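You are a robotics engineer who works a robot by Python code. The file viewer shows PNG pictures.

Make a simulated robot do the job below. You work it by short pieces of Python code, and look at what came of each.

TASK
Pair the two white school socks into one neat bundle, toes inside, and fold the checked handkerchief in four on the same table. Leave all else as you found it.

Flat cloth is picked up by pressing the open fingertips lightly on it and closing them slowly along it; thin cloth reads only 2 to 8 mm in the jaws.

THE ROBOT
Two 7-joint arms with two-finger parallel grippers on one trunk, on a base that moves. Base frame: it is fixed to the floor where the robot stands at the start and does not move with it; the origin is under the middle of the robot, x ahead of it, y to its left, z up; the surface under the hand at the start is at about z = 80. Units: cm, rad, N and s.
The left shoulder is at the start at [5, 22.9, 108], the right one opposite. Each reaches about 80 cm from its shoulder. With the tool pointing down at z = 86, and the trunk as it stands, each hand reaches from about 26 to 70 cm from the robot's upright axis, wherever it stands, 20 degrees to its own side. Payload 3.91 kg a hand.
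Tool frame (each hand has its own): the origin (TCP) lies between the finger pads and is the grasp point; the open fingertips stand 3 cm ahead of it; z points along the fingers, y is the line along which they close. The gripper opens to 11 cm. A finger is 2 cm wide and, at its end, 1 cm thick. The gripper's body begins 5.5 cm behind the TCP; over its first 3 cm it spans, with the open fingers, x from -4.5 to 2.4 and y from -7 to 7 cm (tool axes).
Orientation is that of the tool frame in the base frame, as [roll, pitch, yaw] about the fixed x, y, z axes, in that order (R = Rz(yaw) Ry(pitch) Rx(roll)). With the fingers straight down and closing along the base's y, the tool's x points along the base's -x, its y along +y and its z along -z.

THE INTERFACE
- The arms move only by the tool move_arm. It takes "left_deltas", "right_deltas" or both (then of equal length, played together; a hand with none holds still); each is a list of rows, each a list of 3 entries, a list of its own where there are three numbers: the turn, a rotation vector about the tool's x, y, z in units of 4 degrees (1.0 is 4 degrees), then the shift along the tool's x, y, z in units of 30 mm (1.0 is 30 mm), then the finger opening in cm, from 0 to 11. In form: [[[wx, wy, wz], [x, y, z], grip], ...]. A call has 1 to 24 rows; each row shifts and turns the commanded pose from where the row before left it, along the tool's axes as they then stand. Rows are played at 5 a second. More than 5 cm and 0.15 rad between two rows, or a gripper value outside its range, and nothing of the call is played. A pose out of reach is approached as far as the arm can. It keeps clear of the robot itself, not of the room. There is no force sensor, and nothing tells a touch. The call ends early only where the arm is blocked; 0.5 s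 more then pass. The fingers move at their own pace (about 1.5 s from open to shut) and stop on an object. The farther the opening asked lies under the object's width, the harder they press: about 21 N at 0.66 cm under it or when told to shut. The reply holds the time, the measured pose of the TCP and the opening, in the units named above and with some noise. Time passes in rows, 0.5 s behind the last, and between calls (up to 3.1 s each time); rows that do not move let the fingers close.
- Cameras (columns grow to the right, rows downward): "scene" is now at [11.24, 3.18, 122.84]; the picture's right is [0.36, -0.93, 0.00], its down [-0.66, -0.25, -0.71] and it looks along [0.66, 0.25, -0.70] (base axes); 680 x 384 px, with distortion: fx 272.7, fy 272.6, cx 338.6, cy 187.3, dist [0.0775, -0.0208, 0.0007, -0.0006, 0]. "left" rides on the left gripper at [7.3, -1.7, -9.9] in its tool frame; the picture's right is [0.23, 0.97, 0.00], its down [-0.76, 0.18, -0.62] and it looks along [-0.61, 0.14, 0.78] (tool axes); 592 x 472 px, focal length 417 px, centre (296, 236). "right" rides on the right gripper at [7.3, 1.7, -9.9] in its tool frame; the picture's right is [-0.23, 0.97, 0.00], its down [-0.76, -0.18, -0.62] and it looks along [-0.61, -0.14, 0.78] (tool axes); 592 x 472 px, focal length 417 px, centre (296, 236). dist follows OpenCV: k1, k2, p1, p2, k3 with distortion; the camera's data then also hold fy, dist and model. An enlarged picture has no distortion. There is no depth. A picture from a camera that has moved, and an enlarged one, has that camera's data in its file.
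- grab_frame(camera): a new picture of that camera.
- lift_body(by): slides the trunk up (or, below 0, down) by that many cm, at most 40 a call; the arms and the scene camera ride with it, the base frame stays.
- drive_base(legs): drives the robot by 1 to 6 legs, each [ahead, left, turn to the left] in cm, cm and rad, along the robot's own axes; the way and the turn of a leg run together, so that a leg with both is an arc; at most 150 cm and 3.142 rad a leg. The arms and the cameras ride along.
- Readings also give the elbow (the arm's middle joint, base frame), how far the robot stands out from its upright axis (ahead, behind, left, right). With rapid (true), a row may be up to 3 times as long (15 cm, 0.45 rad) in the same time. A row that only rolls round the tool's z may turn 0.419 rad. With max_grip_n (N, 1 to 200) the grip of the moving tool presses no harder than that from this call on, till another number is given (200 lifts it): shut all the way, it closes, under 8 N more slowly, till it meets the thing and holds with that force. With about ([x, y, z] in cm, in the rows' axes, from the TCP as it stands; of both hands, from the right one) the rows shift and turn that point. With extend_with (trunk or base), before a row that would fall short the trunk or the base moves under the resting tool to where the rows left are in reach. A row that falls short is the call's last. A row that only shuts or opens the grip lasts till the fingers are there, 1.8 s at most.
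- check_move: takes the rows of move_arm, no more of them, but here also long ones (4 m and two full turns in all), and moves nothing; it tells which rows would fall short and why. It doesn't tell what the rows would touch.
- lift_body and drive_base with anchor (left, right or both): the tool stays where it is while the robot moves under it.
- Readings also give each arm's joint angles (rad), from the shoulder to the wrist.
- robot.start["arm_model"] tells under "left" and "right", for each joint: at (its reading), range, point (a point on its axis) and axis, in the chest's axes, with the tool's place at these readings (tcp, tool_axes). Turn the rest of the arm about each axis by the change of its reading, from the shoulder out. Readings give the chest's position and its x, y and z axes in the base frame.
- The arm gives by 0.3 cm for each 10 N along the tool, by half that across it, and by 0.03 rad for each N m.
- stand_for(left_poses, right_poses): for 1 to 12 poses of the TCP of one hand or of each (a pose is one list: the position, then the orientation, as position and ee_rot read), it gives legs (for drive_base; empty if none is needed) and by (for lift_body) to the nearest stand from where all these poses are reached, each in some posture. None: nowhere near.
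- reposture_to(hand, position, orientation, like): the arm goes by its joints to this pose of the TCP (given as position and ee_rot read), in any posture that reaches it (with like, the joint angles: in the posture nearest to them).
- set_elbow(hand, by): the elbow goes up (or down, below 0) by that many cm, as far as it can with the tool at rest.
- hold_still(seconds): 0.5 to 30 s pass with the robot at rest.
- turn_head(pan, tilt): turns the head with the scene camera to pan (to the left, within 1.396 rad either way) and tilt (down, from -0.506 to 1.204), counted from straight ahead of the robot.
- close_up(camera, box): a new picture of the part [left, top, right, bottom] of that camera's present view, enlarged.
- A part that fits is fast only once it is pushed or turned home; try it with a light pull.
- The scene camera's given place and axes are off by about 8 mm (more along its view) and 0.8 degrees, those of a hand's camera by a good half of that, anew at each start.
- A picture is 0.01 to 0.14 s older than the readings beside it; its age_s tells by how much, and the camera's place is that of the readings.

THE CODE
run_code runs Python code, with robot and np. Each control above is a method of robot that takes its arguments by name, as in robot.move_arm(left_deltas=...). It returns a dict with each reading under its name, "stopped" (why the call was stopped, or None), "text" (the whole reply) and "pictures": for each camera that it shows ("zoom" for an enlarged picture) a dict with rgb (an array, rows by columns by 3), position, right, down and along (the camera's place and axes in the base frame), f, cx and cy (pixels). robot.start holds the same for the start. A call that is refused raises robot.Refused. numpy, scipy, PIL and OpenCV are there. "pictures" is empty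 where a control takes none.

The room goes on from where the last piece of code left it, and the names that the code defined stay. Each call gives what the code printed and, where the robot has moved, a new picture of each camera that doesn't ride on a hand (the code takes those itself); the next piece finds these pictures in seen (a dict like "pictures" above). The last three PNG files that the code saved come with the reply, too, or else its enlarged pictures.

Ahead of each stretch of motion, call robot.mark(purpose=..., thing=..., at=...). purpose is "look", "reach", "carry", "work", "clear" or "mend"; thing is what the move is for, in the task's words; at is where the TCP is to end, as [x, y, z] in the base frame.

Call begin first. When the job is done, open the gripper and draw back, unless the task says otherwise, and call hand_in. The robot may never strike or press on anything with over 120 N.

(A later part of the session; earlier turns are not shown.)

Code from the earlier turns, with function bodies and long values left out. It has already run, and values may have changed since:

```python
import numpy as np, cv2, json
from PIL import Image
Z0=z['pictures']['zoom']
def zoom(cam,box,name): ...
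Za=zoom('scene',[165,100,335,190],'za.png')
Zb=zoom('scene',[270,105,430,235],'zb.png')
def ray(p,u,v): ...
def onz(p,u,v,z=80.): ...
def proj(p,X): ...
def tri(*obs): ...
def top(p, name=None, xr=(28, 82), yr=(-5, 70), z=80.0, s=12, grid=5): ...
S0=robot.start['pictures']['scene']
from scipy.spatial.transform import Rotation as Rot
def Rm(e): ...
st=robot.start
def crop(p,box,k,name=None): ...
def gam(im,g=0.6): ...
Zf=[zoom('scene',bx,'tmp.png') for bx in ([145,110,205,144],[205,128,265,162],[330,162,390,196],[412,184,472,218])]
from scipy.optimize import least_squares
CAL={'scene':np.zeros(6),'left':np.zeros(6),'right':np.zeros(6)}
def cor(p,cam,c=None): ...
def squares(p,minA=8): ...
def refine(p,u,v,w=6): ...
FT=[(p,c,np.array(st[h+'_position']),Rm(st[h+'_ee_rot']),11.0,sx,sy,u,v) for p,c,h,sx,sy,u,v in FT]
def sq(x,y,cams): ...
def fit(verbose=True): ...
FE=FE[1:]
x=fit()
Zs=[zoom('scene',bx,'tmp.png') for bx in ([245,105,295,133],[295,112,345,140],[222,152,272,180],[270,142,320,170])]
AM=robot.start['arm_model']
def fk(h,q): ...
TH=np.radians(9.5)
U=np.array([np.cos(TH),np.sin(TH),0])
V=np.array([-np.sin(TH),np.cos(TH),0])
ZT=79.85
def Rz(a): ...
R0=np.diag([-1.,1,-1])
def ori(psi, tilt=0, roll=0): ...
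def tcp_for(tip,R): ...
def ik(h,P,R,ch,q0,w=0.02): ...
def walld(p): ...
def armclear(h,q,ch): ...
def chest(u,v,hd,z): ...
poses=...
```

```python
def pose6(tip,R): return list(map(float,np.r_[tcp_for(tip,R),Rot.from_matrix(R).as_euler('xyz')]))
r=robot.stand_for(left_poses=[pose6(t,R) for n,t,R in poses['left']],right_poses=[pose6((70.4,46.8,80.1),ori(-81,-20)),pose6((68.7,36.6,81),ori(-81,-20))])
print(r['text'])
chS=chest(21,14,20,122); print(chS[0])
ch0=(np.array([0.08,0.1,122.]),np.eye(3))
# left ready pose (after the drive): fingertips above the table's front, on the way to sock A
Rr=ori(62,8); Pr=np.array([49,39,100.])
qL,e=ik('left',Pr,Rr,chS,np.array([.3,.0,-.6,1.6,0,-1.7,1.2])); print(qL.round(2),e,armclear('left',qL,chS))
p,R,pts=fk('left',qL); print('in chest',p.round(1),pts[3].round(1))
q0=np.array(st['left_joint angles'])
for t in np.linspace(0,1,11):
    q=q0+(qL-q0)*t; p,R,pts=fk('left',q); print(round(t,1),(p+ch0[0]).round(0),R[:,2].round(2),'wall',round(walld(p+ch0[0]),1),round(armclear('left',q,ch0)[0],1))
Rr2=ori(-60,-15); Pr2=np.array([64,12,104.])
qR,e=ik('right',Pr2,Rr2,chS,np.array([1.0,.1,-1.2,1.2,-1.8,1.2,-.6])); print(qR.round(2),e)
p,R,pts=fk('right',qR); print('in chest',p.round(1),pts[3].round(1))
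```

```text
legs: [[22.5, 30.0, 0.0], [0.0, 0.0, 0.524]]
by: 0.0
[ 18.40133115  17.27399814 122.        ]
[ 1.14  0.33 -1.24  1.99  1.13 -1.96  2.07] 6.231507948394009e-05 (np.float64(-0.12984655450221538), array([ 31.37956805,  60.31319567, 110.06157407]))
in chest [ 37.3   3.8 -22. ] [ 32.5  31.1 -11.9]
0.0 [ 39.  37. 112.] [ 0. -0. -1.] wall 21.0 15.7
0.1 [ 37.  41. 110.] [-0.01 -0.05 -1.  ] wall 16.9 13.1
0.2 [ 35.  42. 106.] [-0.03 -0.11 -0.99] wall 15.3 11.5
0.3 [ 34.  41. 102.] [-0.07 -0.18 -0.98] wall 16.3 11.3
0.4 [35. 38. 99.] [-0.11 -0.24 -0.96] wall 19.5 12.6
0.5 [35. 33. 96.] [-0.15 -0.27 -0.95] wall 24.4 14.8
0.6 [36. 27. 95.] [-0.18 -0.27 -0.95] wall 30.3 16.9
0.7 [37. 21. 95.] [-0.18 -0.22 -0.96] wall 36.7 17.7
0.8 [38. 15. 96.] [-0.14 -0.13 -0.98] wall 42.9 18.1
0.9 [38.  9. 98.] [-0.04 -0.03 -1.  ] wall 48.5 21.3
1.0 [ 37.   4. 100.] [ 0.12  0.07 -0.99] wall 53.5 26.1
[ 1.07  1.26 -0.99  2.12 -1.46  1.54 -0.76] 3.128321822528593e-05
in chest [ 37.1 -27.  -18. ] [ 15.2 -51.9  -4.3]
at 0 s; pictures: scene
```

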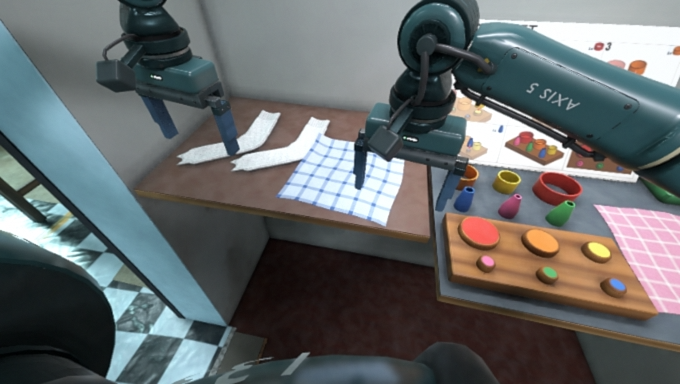

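```python
Sc=cor(S0,'scene'); Rc=cor(P0right,'right')
X,e=tri((Sc,437,297),(Rc,113,1)); print('grey corner',X.round(1),e,X@U,X@V)
zg=X[2]
for nm,(u,v) in dict(post_bl=(432,166),post_br=(638,182),grey_f2=(680,343),board=(446,214)).items():
    X=onz(Sc,u,v,zg); print(nm,X.round(1),round(X@U,1),round(X@V,1))
up=onz(Sc,638,182,zg)@U
for (u,v) in [(480,22),(680,28)]:
    o,d=ray(Sc,u,v); X=o+d*(up-o@U)/(d@U); print('poster top',X.round(1),round(X@V,1))
def show(h,tip,R,ch,q0,w=0.3):
    q,e=ik(h,tcp_for(tip,R),R,ch,np.array(q0,float),w); q,e=ik(h,tcp_for(tip,R),R,ch,q,0.02); c,el=armclear(h,q,ch); p,_,pts=fk(h,q)
    print(h,np.round(tip,1),'err %.2f clear %.1f'%(e,c),q.round(2),'elbow',el.round(0),'uv',round(el@U),round(el@V),'tcp in chest',p.round(1)); return q
chS=chest(21,14,20,124)
qL=show('left',(51,38,90),ori(55,10,0),chS,[.2,-.1,-.5,1.6,0,-1.7,1.0])
qL=show('left',(52,38,90),ori(55,10,10),chS,[.2,-.1,-.5,1.6,0,-1.7,1.0])
show('left',(60,33.5,80.2),ori(67),chS,qL)
show('left',(50,53.1,80.1),ori(52,22),chS,qL)
show('left',(50,53.1,88),ori(52,22),chS,qL)
show('left',(48.3,43,88),ori(52,22),chS,qL)
qR=show('right',(62,15,92),ori(-60,-15),chS,[.5,.2,-.6,1.5,-1.8,1.2,-.6])
show('right',(70.4,46.8,80.1),ori(-81,-22),chS,qR)
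show('right',(70.4,46.8,80.1),ori(-81,-22),chest(21,14,20,122),qR)
show('right',(70.4,46.8,80.1),ori(-81,-22),chest(23,14,20,123),qR)
zoom('scene',[400,0,680,200],'zf.png');
```

```text
grey corner [35.4 -5.9 78.5] [0.024086262248802864, 0.024086262248809255] 33.95165337406208 -11.688945661888496
post_bl [69.  -1.2 78.5] 67.8 -12.5
post_br [ 79.9 -44.9  78.5] 71.4 -57.5
grey_f2 [ 41.6 -38.5  78.5] 34.7 -44.8
board [54.1 -5.8 78.5] 52.4 -14.7
poster top [ 72.6  -1.1 108.8] -13.0
poster top [ 77.4 -30.1 109.1] -42.5
left [51 38 90] err 2.22 clear 23.8 [ 0.12 -0.35 -0.49  1.87 -0.44 -1.96  0.77] elbow [22. 32. 96.] uv 27 28 tcp in chest [ 38.4   1.9 -32.6]
left [52 38 90] err 0.00 clear 13.3 [ 0.4   0.07 -0.76  1.95  0.25 -1.96  1.3 ] elbow [23. 47. 96.] uv 30 43 tcp in chest [ 38.8   1.7 -31.1]
left [60.  33.5 80.2] err 0.00 clear 16.6 [ 0.58 -0.24 -0.74  1.14  0.22 -1.72  1.43] elbow [ 31.  41. 100.] uv 37 35 tcp in chest [ 44.2  -6.4 -40.8]
left [50.  53.1 80.1] err 0.00 clear 7.4 [ 0.33  0.38 -0.76  1.78  0.15 -1.6   1.15] elbow [16. 54. 97.] uv 25 51 tcp in chest [ 44.1  15.2 -41.1]
left [50.  53.1 88. ] err 0.00 clear 6.6 [ 0.42  0.37 -0.7   1.95  0.22 -1.84  1.12] elbow [18. 55. 98.] uv 27 51 tcp in chest [ 44.1  15.2 -33.2]
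left [48.3 43.  88. ] err 0.00 clear 9.9 [ 0.51  0.31 -1.04  2.03  0.23 -1.96  1.46] elbow [21. 54. 98.] uv 30 50 tcp in chest [ 37.7   7.2 -33.2]
right [62 15 92] err 0.00 clear 51.8 [ 0.42  0.97 -0.55  2.09 -1.88  1.6  -0.81] elbow [ 54. -18. 108.] uv 51 -26 tcp in chest [ 36.8 -24.2 -29.1]
right [70.4 46.8 80.1] err 0.00 clear 24.7 [ 0.92 -0.02 -0.84  0.66 -2.24  1.15 -0.79] elbow [ 55.  14. 106.] uv 57 5 tcp in chest [ 59.4  -1.  -41.1]
right [70.4 46.8 80.1] err 0.00 clear 24.7 [ 0.92  0.01 -0.84  0.75 -2.25  1.2  -0.74] elbow [ 56.  14. 104.] uv 57 4 tcp in chest [ 59.4  -1.  -39.1]
right [70.4 46.8 80.1] err 0.00 clear 24.7 [ 0.86  0.03 -0.85  0.86 -2.28  1.21 -0.68] elbow [ 57.  13. 104.] uv 58 3 tcp in chest [ 57.5  -0.3 -40.1]
at 0 s; pictures: zf.png
```

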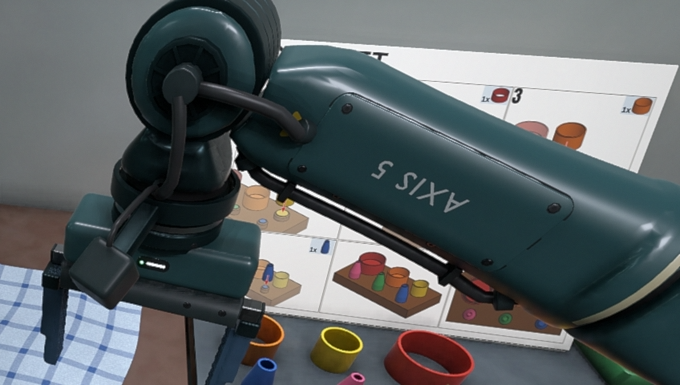

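```python
from scipy.interpolate import PchipInterpolator
from scipy.spatial.transform import Slerp
CUR={}; LAST={}
def upd(r,sync=()):
    LAST.update({k:v for k,v in r.items() if k not in('pictures','text')})
    for h in sync:
        CUR[h]=[np.array(r[h+'_position'],float),Rm(r[h+'_ee_rot']),CUR[h][2] if h in CUR else 11.0]
    return r
def meas(h): return np.array(LAST[h+'_position'],float),Rm(LAST[h+'_ee_rot'])
def tip(h): P,R=meas(h); return P+3*R[:,2]
def chnow(): return np.array(LAST['chest position'],float),np.array(LAST['chest axes'],float).T
def rep(*hs):
    for h in hs or ('left','right'):
        P,R=meas(h); q=np.array(LAST[h+'_joint angles'])
        print(h,'tip',tip(h).round(2),'cmd-meas',(CUR[h][0]-P).round(2),'rot %.1f'%np.degrees(Rot.from_matrix(CUR[h][1]@R.T).magnitude()),'gap',LAST[h+'_finger_gap'],'q',q.round(2),'elbow',np.round(LAST[h+'_elbow']),'wall %.1f'%armclear(h,q,chnow())[0])
    print('t',LAST['time'],'stopped',LAST['stopped'],'chest',LAST['chest position'])
def sample(h,wps,n=None,step=3.5,rstep=0.11,ease=True):
    # wps: (fingertip point, R, grip); returns n poses along a smooth path from the commanded pose
    P,R,g=CUR[h]; T=[P+3*R[:,2]]+[np.array(w[0],float) for w in wps]; Rs=[R]+[w[1] for w in wps]; G=[g]+[w[2] for w in wps]
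    s=[0]
    for i in range(len(wps)):
        s.append(s[-1]+max(np.linalg.norm(T[i+1]-T[i])/step,Rot.from_matrix(Rs[i+1]@Rs[i].T).magnitude()/rstep,1e-3))
    s=np.array(s); n=n or max(2,int(np.ceil(s[-1]*(1.25 if ease else 1))))
    t=np.arange(1,n+1)/n
    if ease: t=0.5*t+0.5*(3*t**2-2*t**3)
    t=np.clip(t*s[-1],0,s[-1]); f=PchipInterpolator(s,np.array(T)); sl=Slerp(s,Rot.from_matrix(np.array(Rs)))
    out=[]
    for a in t:
        Ra=sl(a).as_matrix(); out.append((f(a)-3*Ra[:,2],Ra,float(np.interp(a,s,G))))
    return out
def torows(h,ps):
    P,R,_=CUR[h]; rows=[]
    for P2,R2,g in ps:
        rows.append([list(map(float,Rot.from_matrix(R.T@R2).as_rotvec()/np.radians(4))),list(map(float,R.T@(P2-P)/3)),float(np.clip(g,0,11))]); P,R=P2,R2
    return rows
def play(check=False,kw={},**seq):
    n=max(len(v) for v in seq.values())
    seq={h:list(v)+[v[-1]]*(n-len(v)) for h,v in seq.items()}
    if check:
        r=robot.check_move(**{h+'_deltas':torows(h,v)[:24] for h,v in seq.items()}); print(r['text'][:600]); return r
    for i in range(0,n,24):
        r=robot.move_arm(**{h+'_deltas':torows(h,v[i:i+24]) for h,v in seq.items()},**kw); upd(r)
        for h,v in seq.items(): CUR[h]=list(v[i:i+24][-1])
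        if r['stopped']:
            print('STOPPED',r['stopped']); upd(r,sync=list(seq)); break
    return r
def go(n=None,check=False,kw={},step=3.5,rstep=0.11,ease=True,**w):
    n=n or max(len(sample(h,v,step=step,rstep=rstep,ease=ease)) for h,v in w.items())
    return play(check=check,kw=kw,**{h:sample(h,v,n,step,rstep,ease) for h,v in w.items()})
def mark(purpose,thing,at): robot.mark(purpose=purpose,thing=thing,at=[float(round(a,1)) for a in at])
chS=chest(22,14,20,126)
Rl=ori(55,12,12); qL=show('left',(52,38,92),Rl,chS,[.2,-.1,-.5,1.6,0,-1.7,1.0])
pl,Rlc,_=fk('left',qL)
mark('reach','white school socks',tcp_for((52,38,92),Rl))
r=upd(robot.lift_body(by=18),sync=('left','right')); rep()
go(right=[((38,-22,97),ori(-65,-10),4.0)]); rep('right')
```

```text
left [52 38 92] err 0.00 clear 18.8 [ 0.18 -0.11 -0.6   2.02 -0.06 -1.95  1.  ] elbow [21. 40. 96.] uv 27 36 tcp in chest [ 37.7   2.1 -31.1]
left tip [ 38.84  36.87 113.16] cmd-meas [0. 0. 0.] rot 0.0 gap 10.99 q [-0.35  2.07  0.37  1.94  2.   -1.39  0.51] elbow [ 12.  50. 140.] wall 15.9
right tip [ 41.41   4.29 110.59] cmd-meas [0. 0. 0.] rot 0.0 gap 10.99 q [ 1.53  0.11 -1.31  1.57 -1.61  1.83 -1.69] elbow [ 36. -24. 125.] wall 53.6
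t 2.8 stopped None chest [-0.02, -0.0, 125.9]
right tip [ 37.99 -22.3   97.18] cmd-meas [ 0.    0.31 -0.18] rot 0.4 gap 4.01 q [ 1.24  1.07 -1.42  2.03 -1.62  1.43 -1.06] elbow [ 21. -49. 121.] wall 83.2
t 5.9 stopped None chest [0.02, -0.08, 126.06]
at 6 s; pictures: scene
```

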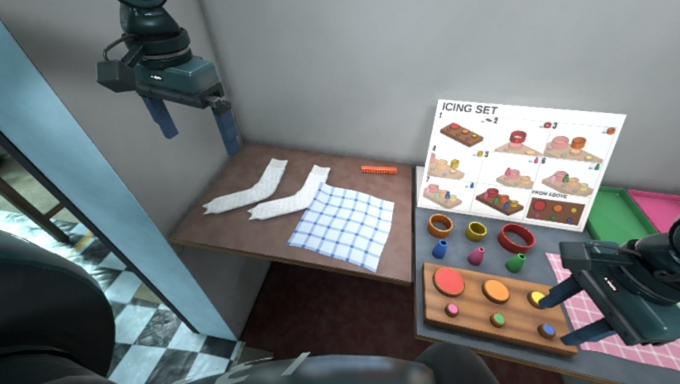

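```python
Z1=zoom('scene',[170,135,420,276],'z1.png')
top(cor(Z1,'scene'),'t0.png',z=ZT+.3,xr=(32,90))
rs=[robot.grab_frame(camera='scene') for i in range(6)]
print(rs[0].keys())
for r in rs: print(r.get('time'),r.get('right_position'),r.get('left_position'),r['pictures']['scene']['position'])
```

```text
dict_keys(['stopped', 'text', 'taken', 'pictures'])
None None None [ 11.24   3.16 140.85]
None None None [ 11.24   3.16 140.85]
None None None [ 11.24   3.16 140.85]
None None None [ 11.24   3.16 140.85]
None None None [ 11.24   3.16 140.85]
None None None [ 11.24   3.16 140.85]
at 6 s; pictures: z1.png, t0.png
```

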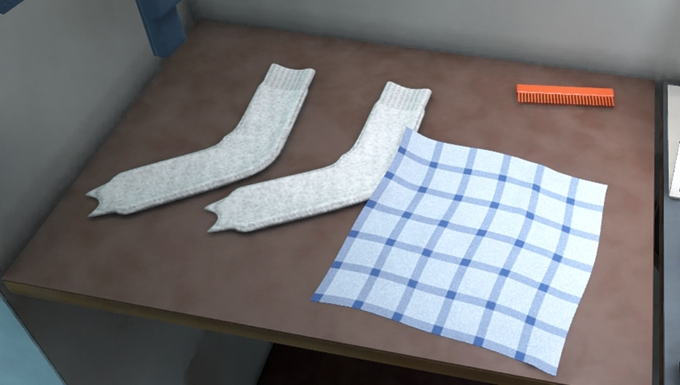

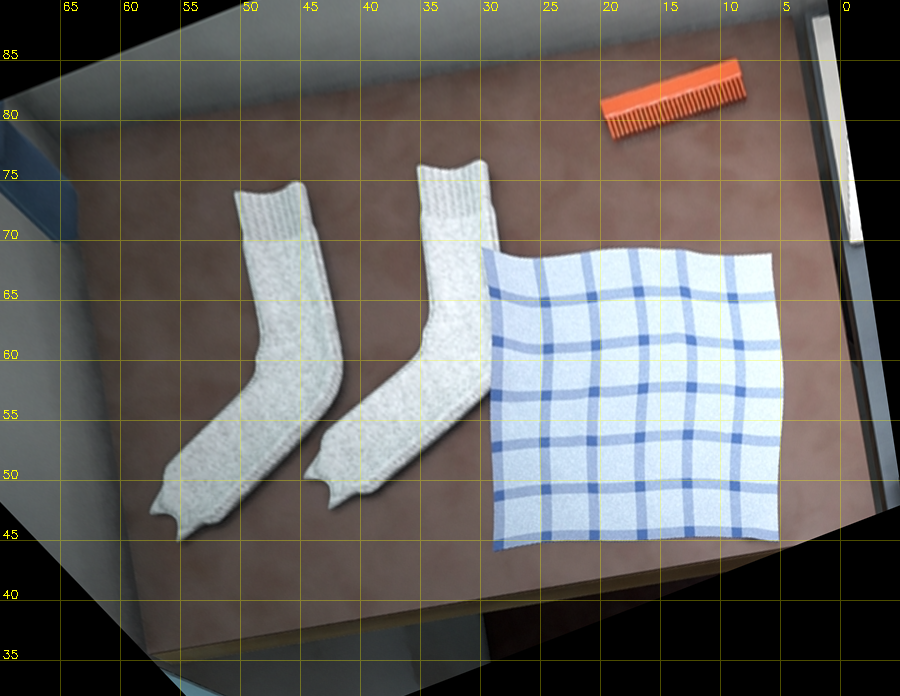

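```python
Rl=ori(55,13,15); qL=show('left',(52,38,91.5),Rl,chS,[.2,-.1,-.5,1.6,0,-1.7,1.0])
pl,Rlc,_=fk('left',qL)
r=upd(robot.reposture_to(hand='left',position=list(map(float,pl+[0,0,125.9])),orientation=list(map(float,Rot.from_matrix(Rlc).as_euler('xyz'))),like=list(map(float,qL))),sync=('left',))
rep(); print(r['text'])
```

```text
left [52.  38.  91.5] err 0.00 clear 18.7 [ 0.14 -0.08 -0.59  2.05 -0.05 -1.88  0.99] elbow [20. 40. 96.] uv 26 36 tcp in chest [ 37.6   2.3 -31.7]
Traceback (most recent call last):
  File "code13", line 3, in <module>
    r=upd(robot.reposture_to(hand='left',position=list(map(float,pl+[0,0,125.9])),orientation=list(map(float,Rot.from_matrix(Rlc).as_euler('xyz'))),like=list(map(float,qL))),sync=('left',))
          ~~~~~~~~~~~~~~~~~~^^^^^^^^^^^^^^^^^^^^^^^^^^^^^^^^^^^^^^^^^^^^^^^^^^^^^^^^^^^^^^^^^^^^^^^^^^^^^^^^^^^^^^^^^^^^^^^^^^^^^^^^^^^^^^^^^^^^^^^^^^^^^^^^^^^^^^^^^^^^^^^^^
Refused: it found no way there; nothing moved
at 6 s; pictures: scene
```

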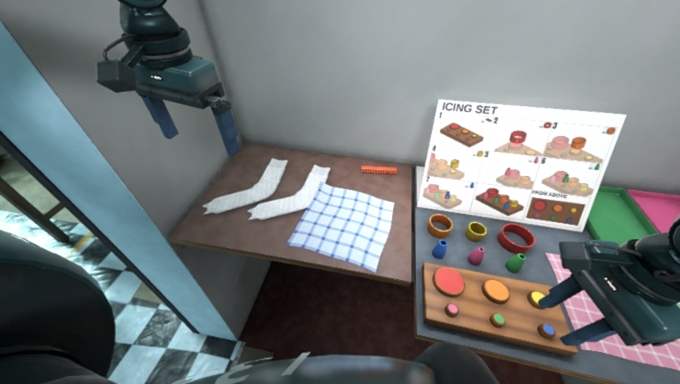

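```python
q0=np.array(LAST['left_joint angles'])
def simpath(q0,q1,h='left'):
    p0=fk(h,q0)[0];p1=fk(h,q1)[0]; dev=0; zmin=1e9; wd=1e9; dr=1e9
    for t in np.linspace(0,1,21):
        p,R,pts=fk(h,q0+(q1-q0)*t); d=p1-p0; s=np.clip((p-p0)@d/(d@d),0,1); dev=max(dev,np.linalg.norm(p-p0-s*d)); zmin=min(zmin,p[2]); wd=min(wd,walld(p))
    print('  dev %.1f sink %.1f wall %.1f'%(dev,min(p0[2],p1[2])-zmin,wd))
simpath(q0,qL)
for tp,R,qq in [((52,40,91.5),ori(55,13,15),[.4,.25,-.8,1.9,0.3,-1.8,1.2]),((52,41,90),ori(55,15,8),[.4,.25,-.8,1.9,0.3,-1.8,1.2]),((53,42,90),ori(55,15,8),[.4,.2,-.8,1.9,0.3,-1.8,1.2]),((52,41,88),ori(55,15,5),[.4,.2,-.8,1.9,0.3,-1.8,1.2])]:
    q=show('left',tp,R,chS,qq,w=1.0); simpath(q0,q)
```

```text
dev 23.4 sink 8.9 wall 12.9
left [52.  40.  91.5] err 0.00 clear 11.7 [ 0.36  0.2  -0.77  2.06  0.28 -1.83  1.31] elbow [20. 50. 98.] uv 28 46 tcp in chest [ 38.6   4.  -31.7]
  dev 20.7 sink 6.2 wall 13.4
left [52 41 90] err 0.00 clear 11.5 [ 0.39  0.18 -0.82  1.97  0.22 -1.89  1.32] elbow [22. 50. 98.] uv 30 46 tcp in chest [ 39.1   4.5 -33.1]
  dev 21.7 sink 6.1 wall 12.4
left [53 42 90] err 0.00 clear 10.9 [ 0.41  0.18 -0.8   1.94  0.23 -1.87  1.29] elbow [22. 50. 98.] uv 30 46 tcp in chest [ 40.5   4.9 -33.1]
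  dev 21.6 sink 5.9 wall 12.2
left [52 41 88] err 0.00 clear 12.0 [ 0.39  0.16 -0.85  1.9   0.18 -1.88  1.32] elbow [22. 49. 98.] uv 30 45 tcp in chest [ 39.2   4.4 -35.1]
  dev 22.5 sink 5.8 wall 11.7
at 6 s; pictures: none, as the robot has not moved
```

```python
def simpath(q0,q1,h='left'):
    p0=fk(h,q0)[0];p1=fk(h,q1)[0]; dev=0; zmin=1e9; wd=1e9
    for t in np.linspace(0,1,15):
        p,R,pts=fk(h,q0+(q1-q0)*t); d=p1-p0; s=np.clip((p-p0)@d/(d@d),0,1); dev=max(dev,np.linalg.norm(p-p0-s*d)); zmin=min(zmin,p[2]); wd=min(wd,walld(p))
    return dev,min(p0[2],p1[2])-zmin,wd
cands=[]
for tp in [(51,41,90),(52,44,90),(50,44,90),(53,40,89)]:
  for R in [ori(55,15,8),ori(45,20,10),ori(55,22,0)]:
    for qq in [[.45,.3,-.85,1.95,0.3,-1.85,1.3],[.65,.4,-1.0,1.95,0.55,-1.85,1.5]]:
        q,e=ik('left',tcp_for(tp,R),R,chS,np.array(qq),1.0); q,e=ik('left',tcp_for(tp,R),R,chS,q,.02)
        if e<.05:
            d=simpath(q0,q); c,el=armclear('left',q,chS); cands.append((tp,R,q)); print(len(cands)-1,tp,q.round(2),np.round(d,1),'clear %.1f'%c,el.round())
```

```text
0 (51, 41, 90) [ 0.42  0.24 -0.87  2.01  0.27 -1.88  1.39] [21.2  5.5 12.6] clear 10.7 [21. 52. 99.]
1 (51, 41, 90) [ 0.59  0.35 -1.06  2.01  0.45 -1.81  1.59] [19.9  4.4 13. ] clear 7.1 [ 23.  56. 102.]
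2 (51, 41, 90) [ 0.41  0.32 -0.92  2.08  0.26 -1.76  1.26] [20.7  5.2 13. ] clear 10.4 [20. 53. 99.]
3 (51, 41, 90) [ 0.59  0.43 -1.11  2.08  0.41 -1.69  1.46] [19.6  4.1 13.2] clear 7.2 [ 22.  58. 102.]
4 (51, 41, 90) [ 0.64  0.26 -1.16  1.95  0.32 -1.96  1.64] [21.7  5.6 12. ] clear 7.1 [ 26.  55. 102.]
5 (51, 41, 90) [ 0.65  0.27 -1.17  1.95  0.33 -1.95  1.65] [21.7  5.6 12.1] clear 6.9 [ 26.  55. 102.]
6 (52, 44, 90) [ 0.44  0.28 -0.82  1.97  0.32 -1.84  1.33] [20.3  4.7 12.5] clear 8.9 [21. 53. 99.]
7 (52, 44, 90) [ 0.61  0.4  -1.01  1.97  0.49 -1.76  1.53] [19.1  3.7 12.8] clear 5.6 [ 23.  58. 103.]
8 (52, 44, 90) [ 0.43  0.37 -0.86  2.04  0.32 -1.72  1.21] [19.8  4.4 12.9] clear 8.6 [ 19.  55. 100.]
9 (52, 44, 90) [ 0.6   0.48 -1.06  2.04  0.46 -1.64  1.4 ] [18.8  3.4 13.1] clear 5.9 [ 21.  59. 103.]
10 (52, 44, 90) [ 0.49  0.22 -0.94  1.92  0.16 -1.95  1.39] [22.3  5.9 11.3] clear 9.5 [ 23.  52. 100.]
11 (52, 44, 90) [ 0.67  0.32 -1.13  1.92  0.37 -1.9   1.59] [21.   4.8 11.8] clear 5.8 [ 25.  56. 103.]
12 (50, 44, 90) [ 0.4   0.32 -0.81  2.05  0.32 -1.86  1.35] [19.9  4.4 12.8] clear 9.4 [20. 53. 99.]
13 (50, 44, 90) [ 0.57  0.44 -1.01  2.05  0.49 -1.78  1.55] [18.7  3.4 13.1] clear 6.4 [ 21.  58. 102.]
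14 (50, 44, 90) [ 0.38  0.41 -0.86  2.11  0.32 -1.73  1.22] [19.4  4.1 13.2] clear 9.3 [ 18.  55. 100.]
15 (50, 44, 90) [ 0.57  0.52 -1.06  2.11  0.45 -1.65  1.42] [18.5  3.2 13.3] clear 6.6 [ 19.  60. 103.]
16 (50, 44, 90) [ 0.53  0.31 -1.03  2.    0.25 -1.96  1.5 ] [21.3  5.1 11.8] clear 8.4 [ 23.  55. 101.]
17 (50, 44, 90) [ 0.63  0.36 -1.13  2.    0.36 -1.92  1.61] [20.6  4.5 12.1] clear 6.5 [ 24.  57. 103.]
18 (53, 40, 89) [ 0.44  0.19 -0.89  1.92  0.25 -1.84  1.39] [22.1  5.9 12.1] clear 10.8 [23. 51. 99.]
19 (53, 40, 89) [ 0.61  0.29 -1.08  1.92  0.43 -1.77  1.58] [20.8  4.7 12.6] clear 6.9 [ 25.  55. 102.]
20 (53, 40, 89) [ 0.43  0.27 -0.94  1.99  0.24 -1.73  1.26] [21.6  5.5 12.5] clear 10.4 [21. 52. 99.]
21 (53, 40, 89) [ 0.61  0.37 -1.13  1.99  0.39 -1.66  1.46] [20.5  4.4 12.8] clear 7.0 [ 23.  57. 102.]
22 (53, 40, 89) [ 0.49  0.12 -1.01  1.85  0.11 -1.95  1.44] [24.1  7.3 10.9] clear 11.1 [25. 49. 99.]
23 (53, 40, 89) [ 0.66  0.21 -1.19  1.85  0.32 -1.91  1.64] [22.6  5.9 11.6] clear 6.9 [ 27.  53. 102.]
at 6 s; pictures: none, as the robot has not moved
```

```python
for i in (14,15):
    qL=cands[i][2]; pl,Rlc,_=fk('left',qL)
    mark('reach','white school socks',pl+[0,0,125.9])
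    try:
        r=upd(robot.reposture_to(hand='left',position=list(map(float,pl+[0,0,125.9])),orientation=list(map(float,Rot.from_matrix(Rlc).as_euler('xyz'))),like=list(map(float,qL))),sync=('left',))
        print(i,r['text']); rep(); break
    except robot.Refused as e: print(i,e)
```

```text
14 time: 9.6
left_position: [38.64, 8.13, 92.69]
left_ee_rot: [-2.967, 0.345, -2.871]
left_finger_gap: 10.99
left_joint angles: [0.367, 0.387, -0.84, 2.108, 0.298, -1.737, 1.203]
left_elbow: [16.49, 33.03, 99.04]
right_position: [38.11, -22.6, 100.29]
right_ee_rot: [-3.14, -0.178, 2.005]
right_finger_gap: 4.01
right_joint angles: [1.246, 1.065, -1.424, 2.035, -1.616, 1.429, -1.058]
right_elbow: [20.92, -49.17, 120.96]
trunk travel left (down, up): [-48.0, 2.3]
robot x, y, heading: [-0.23, 0.01, 0.0]
stands out: [45.1, 29.5, 40.1, 55.5]
chest position: [0.03, -0.07, 126.04]
chest axes: [[1.0, 0.0, -0.0001], [0.0, 1.0, 0.0001], [0.0001, -0.0001, 1.0]]
head pan, tilt: [0.365, 0.78]
left tip [39.74  7.89 89.91] cmd-meas [0. 0. 0.] rot 0.0 gap 10.99 q [ 0.37  0.39 -0.84  2.11  0.3  -1.74  1.2 ] elbow [16. 33. 99.] wall 29.0
right tip [ 37.88 -22.12  97.34] cmd-meas [ 0.11  0.13 -0.34] rot 0.2 gap 4.01 q [ 1.25  1.06 -1.42  2.04 -1.62  1.43 -1.06] elbow [ 21. -49. 121.] wall 83.2
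t 9.6 stopped None chest [0.03, -0.07, 126.04]
at 10 s; pictures: scene
```

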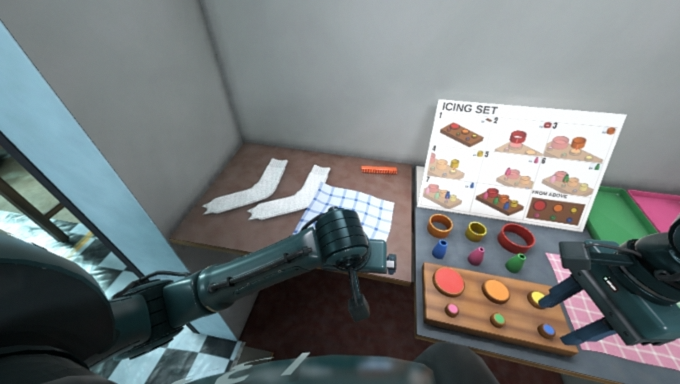

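```python
mark('reach','white school socks',(49,43.5,92.7))
r=upd(robot.drive_base(legs=[[23.4,11.9,0.515]]),sync=('left','right')); rep(); print(r['robot x, y, heading'],r['stands out'])
mark('look','white school socks',LAST['left_position'])
r=upd(robot.turn_head(pan=-0.2,tilt=1.05)); rep(); print(r['pictures']['scene']['position'])
```

```text
left tip [49.92 43.93 89.86] cmd-meas [0. 0. 0.] rot 0.0 gap 10.99 q [ 0.36  0.39 -0.84  2.11  0.29 -1.73  1.2 ] elbow [17. 54. 99.] wall 9.9
right tip [63.36 16.78 97.18] cmd-meas [0. 0. 0.] rot 0.0 gap 4.01 q [ 1.25  1.07 -1.42  2.04 -1.62  1.43 -1.06] elbow [ 62. -15. 121.] wall 47.6
t 11.8 stopped None chest [19.28, 17.37, 125.99]
[19.2, 17.38, 0.516] [45.1, 29.5, 40.2, 55.5]
left tip [49.94 43.95 89.88] cmd-meas [-0.02 -0.02 -0.02] rot 0.0 gap 10.99 q [ 0.36  0.39 -0.84  2.11  0.29 -1.73  1.2 ] elbow [17. 54. 99.] wall 9.8
right tip [63.37 16.81 97.18] cmd-meas [-0.01 -0.03  0.  ] rot 0.0 gap 4.01 q [ 1.25  1.07 -1.42  2.04 -1.62  1.43 -1.06] elbow [ 62. -15. 121.] wall 47.6
t 13.2 stopped None chest [19.29, 17.37, 125.99]
Traceback (most recent call last):
  File "code17", line 4, in <module>
    r=upd(robot.turn_head(pan=-0.2,tilt=1.05)); rep(); print(r['pictures']['scene']['position'])
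                                                             ~~~~~~~~~~~~~^^^^^^^^^
KeyError: 'scene'
at 13 s; pictures: scene
```

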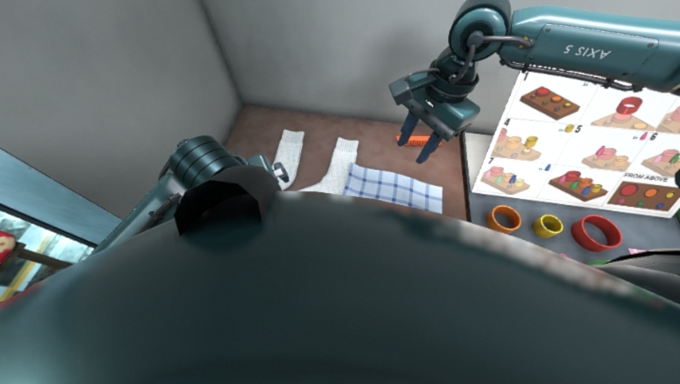

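```python
r=upd(robot.turn_head(pan=-0.15,tilt=0.76))
def snap(cam='scene'): return cor(robot.grab_frame(camera=cam)['pictures'][cam],cam)
def zbox(pts,m=12):
    s=robot.grab_frame(camera='scene')['pictures']['scene']; uv=proj(cor(s,'scene'),np.array(pts,float))
    l,t=np.maximum(uv.min(0)-m,0); r,b=np.minimum(uv.max(0)+m,[680,384])
    return [int(l),int(t),int(r),int(b)]
def zsc(xr,yr,name=None,z=80,m=6):
    p=robot.close_up(camera='scene',box=zbox([(x,y,z) for x in xr for y in yr],m))['pictures']['zoom']
    if name: Image.fromarray(p['rgb']).save(name)
    return cor(p,'scene')
Z2=zsc((43,78),(25,58),'z1.png'); print(Z2['position'])
top(Z2,'t0.png',z=ZT+.5,xr=(38,82),yr=(20,66),s=16)
L2=snap('left'); Image.fromarray(L2['rgb']).save('l.png')
```

```text
[ 30.1656005   21.57451989 141.01562828]
at 14 s; pictures: scene, z1.png, t0.png, l.png
```

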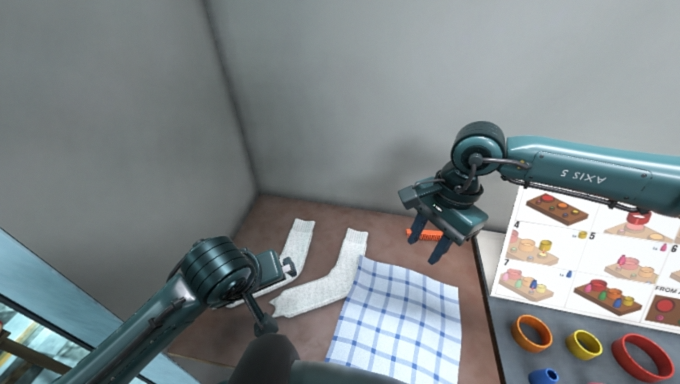

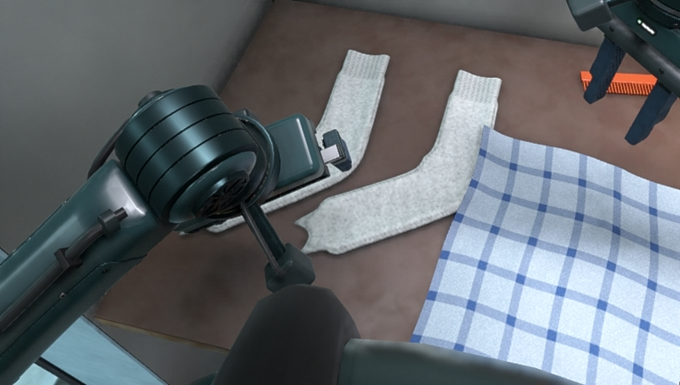

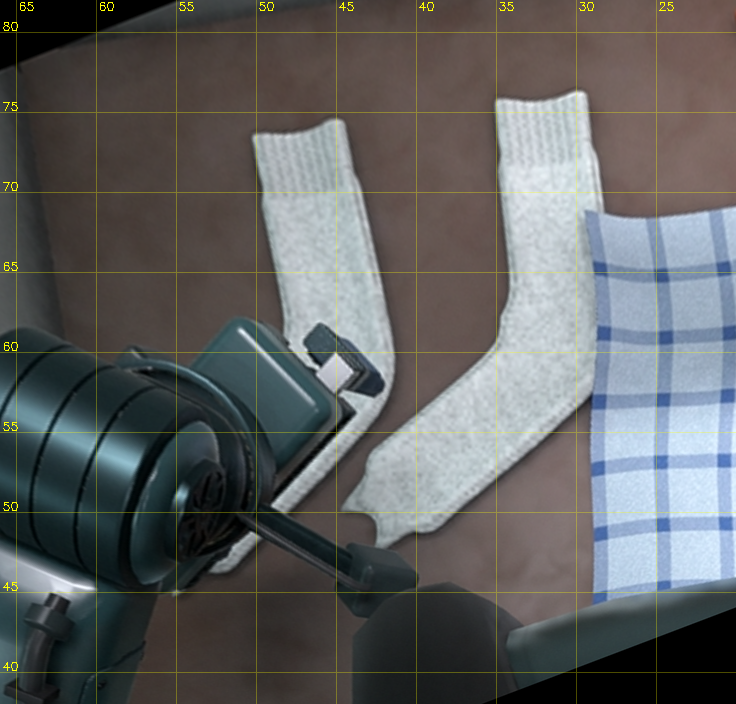

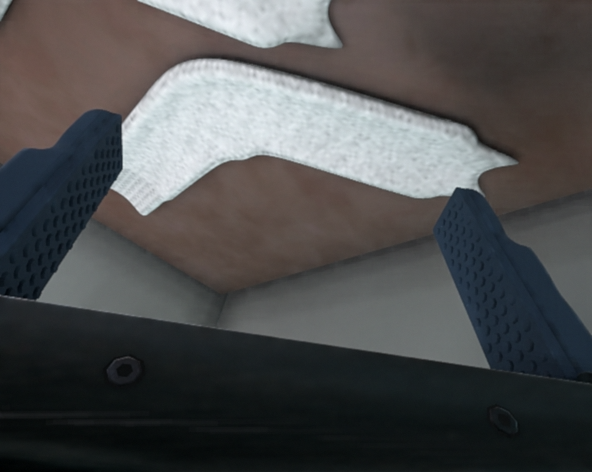

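```python
RA=ori(65)
w=[((57.5,36,86.0),ori(61,5,3),9.0),((60.3,33.8,82.5),RA,9.0),((60.3,33.8,81.0),RA,9.0)]
r=go(left=w,check=True)
print(r.keys())
```

```text
every row is in reach
dict_keys(['stopped', 'text', 'every row is in reach', 'pictures'])
at 14 s; pictures: scene
```

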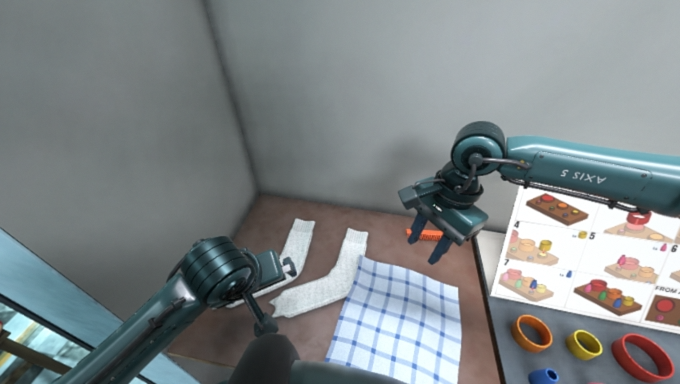

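```python
mark('reach','white school sock',(60.3,33.8,84))
go(left=w,step=2.5,rstep=.08); rep('left')
L3=snap('left'); Image.fromarray(L3['rgb']).save('l.png')
Z3=zsc((48,72),(25,45),'z1.png')
```

```text
left tip [60.24 33.89 80.92] cmd-meas [ 0.06 -0.08  0.08] rot 0.1 gap 8.95 q [ 0.57 -0.2  -0.79  1.14  0.27 -1.68  1.42] elbow [ 31.  42. 101.] wall 15.5
t 16.9 stopped None chest [19.29, 17.36, 125.99]
at 17 s; pictures: scene, l.png, z1.png
```

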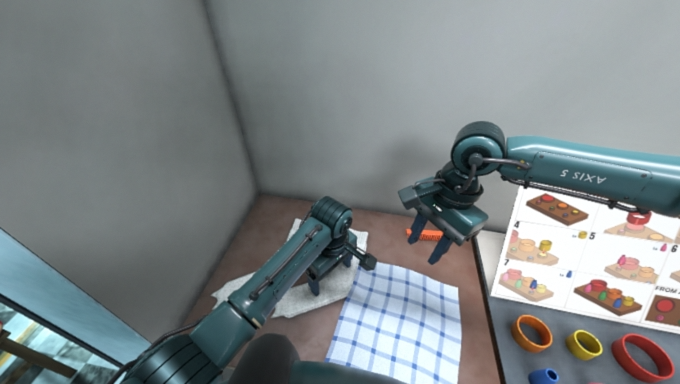

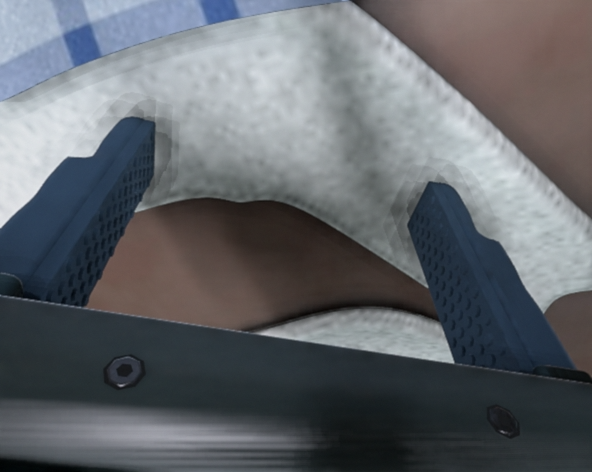

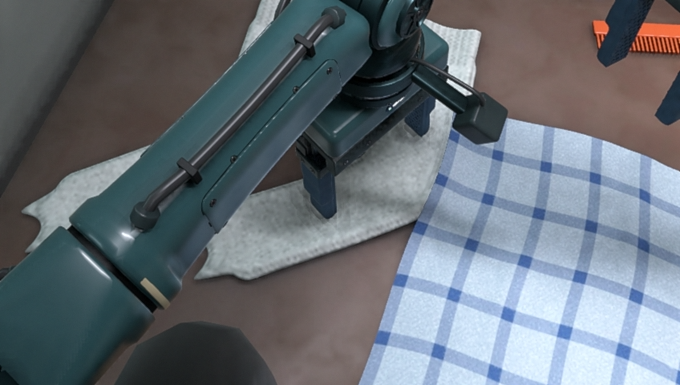

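```python
def camtip(h,n=4):
    o=[]
    for i in range(n):
        p=robot.grab_frame(camera=h)['pictures'][h]; o.append(p['position'])
    return np.mean(o,0),np.std(o,0)
print(camtip('left'))
mark('work','white school sock',(60.3,33.8,83.2))
go(left=[((60.3,33.8,80.25),RA,9.0)],n=3); rep('left'); print(camtip('left'))
L3=snap('left'); Image.fromarray(L3['rgb']).save('l.png')
```

```text
(array([58.78, 26.42, 93.84]), array([0., 0., 0.]))
left tip [60.23 33.89 80.36] cmd-meas [ 0.08 -0.09 -0.11] rot 0.4 gap 8.95 q [ 0.57 -0.2  -0.79  1.12  0.27 -1.66  1.42] elbow [ 31.  42. 101.] wall 15.6
t 17.8 stopped None chest [19.28, 17.36, 126.0]
(array([58.76, 26.48, 93.16]), array([0., 0., 0.]))
at 18 s; pictures: scene, l.png
```

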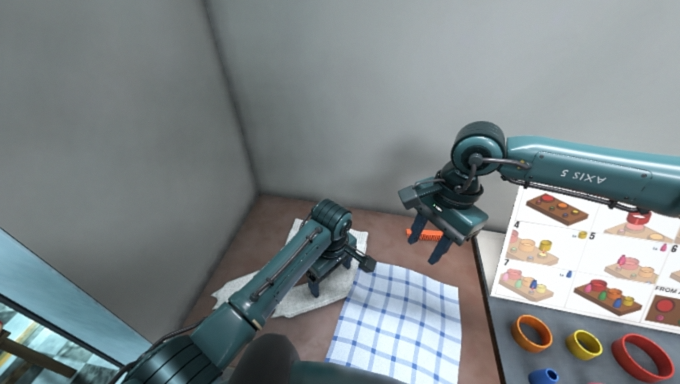

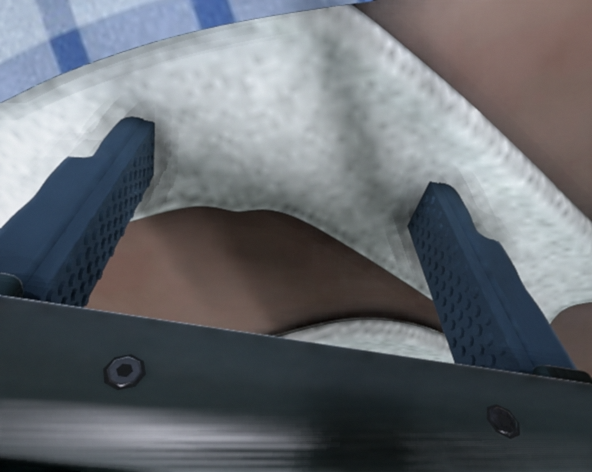

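```python
mark('work','white school sock',(58.1,36.9,83.1))
go(left=[((60.3,33.8,80.1),RA,9.0),((59.4,35.0,80.1),ori(68),9.0)],n=7); rep('left'); print(camtip('left',1))
L3=snap('left'); Image.fromarray(L3['rgb']).save('l.png')
Z3=zsc((43,78),(25,58),'z1.png')
top(Z3,'t0.png',z=ZT+.5,xr=(38,82),yr=(20,66),s=16);
```

```text
left tip [59.46 34.9  80.31] cmd-meas [-0.05  0.11 -0.21] rot 0.2 gap 8.94 q [ 0.54 -0.17 -0.77  1.18  0.26 -1.68  1.45] elbow [ 30.  42. 101.] wall 15.1
t 19.4 stopped None chest [19.27, 17.35, 125.99]
(array([58.38, 27.47, 92.95]), array([0., 0., 0.]))
at 19 s; pictures: scene, l.png, z1.png, t0.png
```

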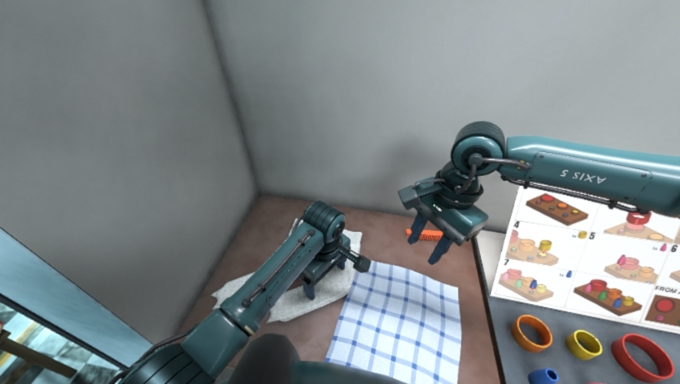

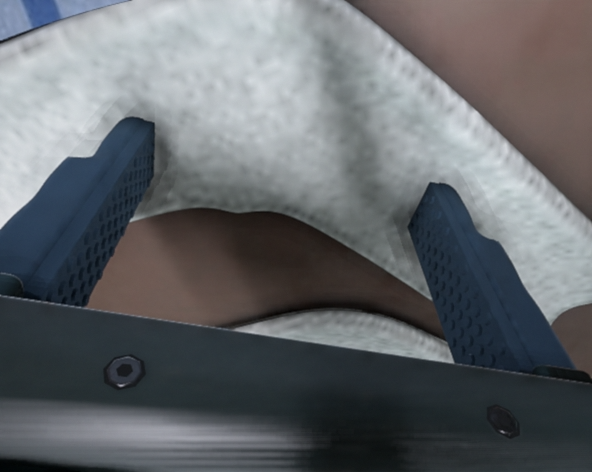

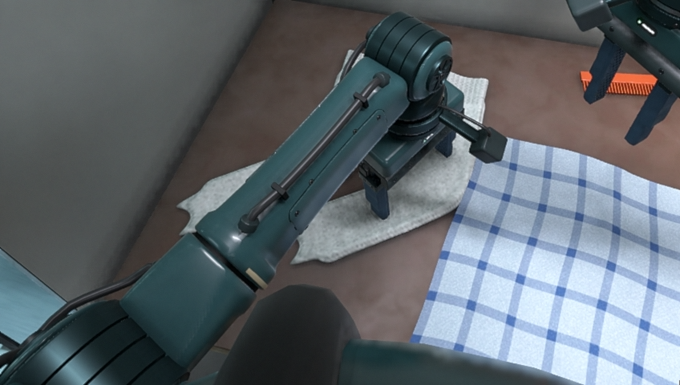

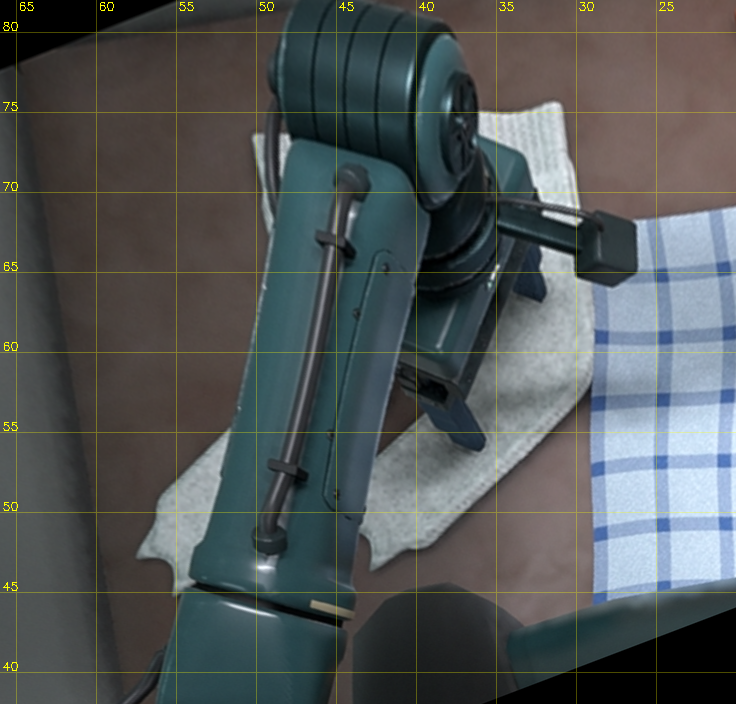

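```python
go(left=[((57.8,36.9,80.1),ori(73),9.0)],n=6); rep('left')
mark('reach','white school sock',(49.5,52.5,86))
go(left=[((57.6,37.2,82.8),ori(73,2),9.0),((54,44,86),ori(62,13,2),6.0),((51,50,85),ori(54,20,2),4.5)],step=3); rep('left')
L3=snap('left'); Image.fromarray(L3['rgb']).save('l.png')
Z3=zsc((43,78),(25,58),'z1.png')
top(Z3,'t0.png',z=ZT+.5,xr=(38,82),yr=(20,66),s=16);
```

```text
left tip [57.75 36.77 80.3 ] cmd-meas [ 0.06  0.13 -0.2 ] rot 0.4 gap 8.93 q [ 0.5  -0.1  -0.76  1.28  0.27 -1.71  1.52] elbow [ 29.  44. 100.] wall 14.2
t 20.9 stopped None chest [19.26, 17.35, 125.98]
left tip [51.08 50.05 85.14] cmd-meas [-0.07 -0.04 -0.13] rot 0.3 gap 4.54 q [ 0.39  0.38 -0.82  1.87  0.22 -1.71  1.26] elbow [ 18.  55. 100.] wall 7.6
t 23.0 stopped None chest [19.3, 17.36, 126.03]
at 23 s; pictures: scene, l.png, z1.png, t0.png
```

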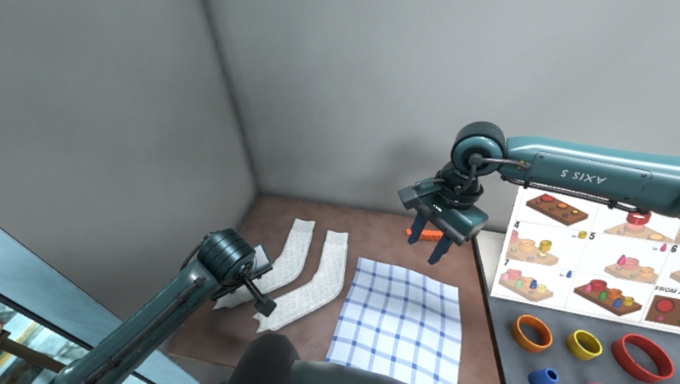

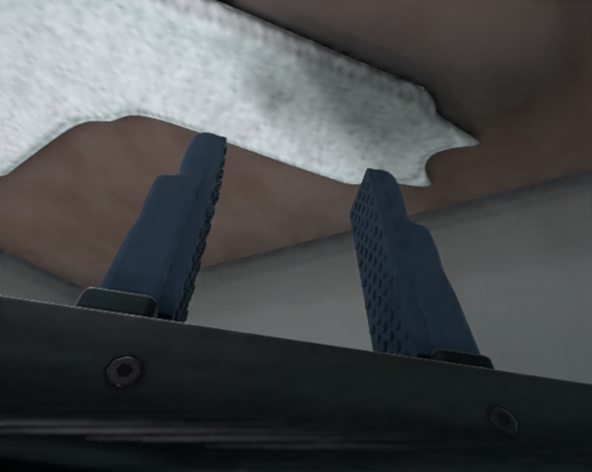

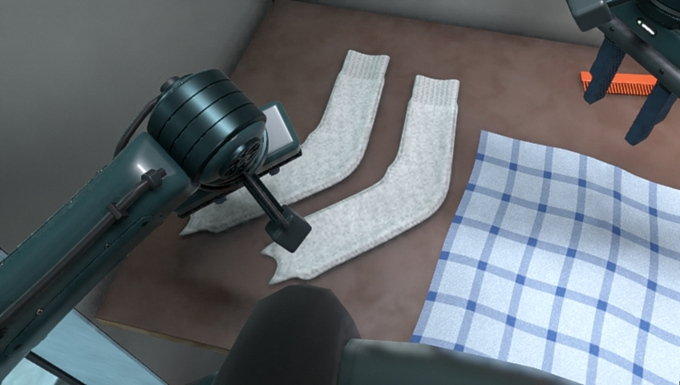

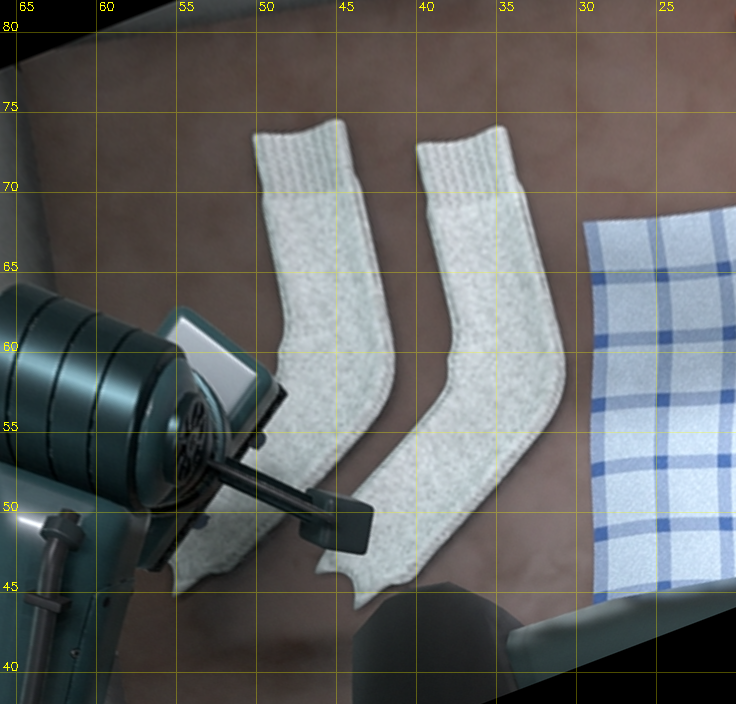

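```python
def unit(a): a=np.radians(a); return np.array([np.cos(a),np.sin(a),0])
RL=ori(50,17); RR=ori(-81,-17)
gL=np.array([50.15,52.7,0]); gR=np.array([69.65,46.55,0]); Zv=np.array([0,0,1.])
wl=[(gL+83.0*Zv,RL,4.2),(gL+81.6*Zv,RL,4.2)]
wr=[((66,32,91),ori(-62,-14),4.2),(gR+[0,-1.5,84.5],ori(-79,-17),4.2),(gR+81.6*Zv,RR,4.2)]
go(right=wr+[(gR+80.4*Zv,RR,4.2)],check=True)
mark('reach','white school sock',gL+84*Zv)
r=upd(robot.set_elbow(hand='left',by=-3.5)); rep('left')
```

```text
every row is in reach
left tip [51.09 49.99 85.15] cmd-meas [-0.09  0.   -0.15] rot 0.1 gap 4.54 q [ 0.22  0.17 -0.56  1.87 -0.01 -1.74  0.98] elbow [17. 48. 96.] wall 11.4
t 23.9 stopped None chest [19.29, 17.34, 125.97]
at 24 s; pictures: scene
```

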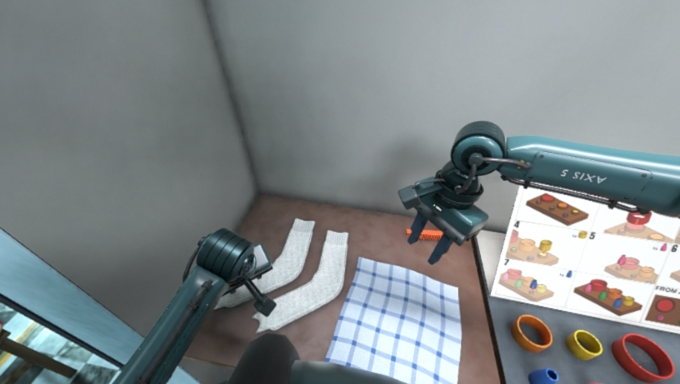

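```python
mark('reach','white school sock',tcp_for(gR+81.6*Zv,RR))
go(left=wl,right=wr,step=3.2); rep()
L4=snap('left'); R4=snap('right'); Image.fromarray(np.hstack([L4['rgb'],R4['rgb']])).save('l.png')
Z4=zsc((43,78),(25,58),'z1.png')
```

```text
left tip [50.24 52.6  81.54] cmd-meas [-0.08  0.11  0.06] rot 0.2 gap 4.24 q [ 0.21  0.22 -0.53  1.77  0.07 -1.65  0.89] elbow [16. 48. 97.] wall 9.1
right tip [69.58 46.64 81.67] cmd-meas [ 0.07 -0.09 -0.07] rot 0.1 gap 4.15 q [ 1.09  0.03 -1.42  0.69 -1.81  1.04 -0.6 ] elbow [ 59.  14. 112.] wall 22.9
t 27.1 stopped None chest [19.29, 17.36, 125.97]
at 27 s; pictures: scene, l.png, z1.png
```

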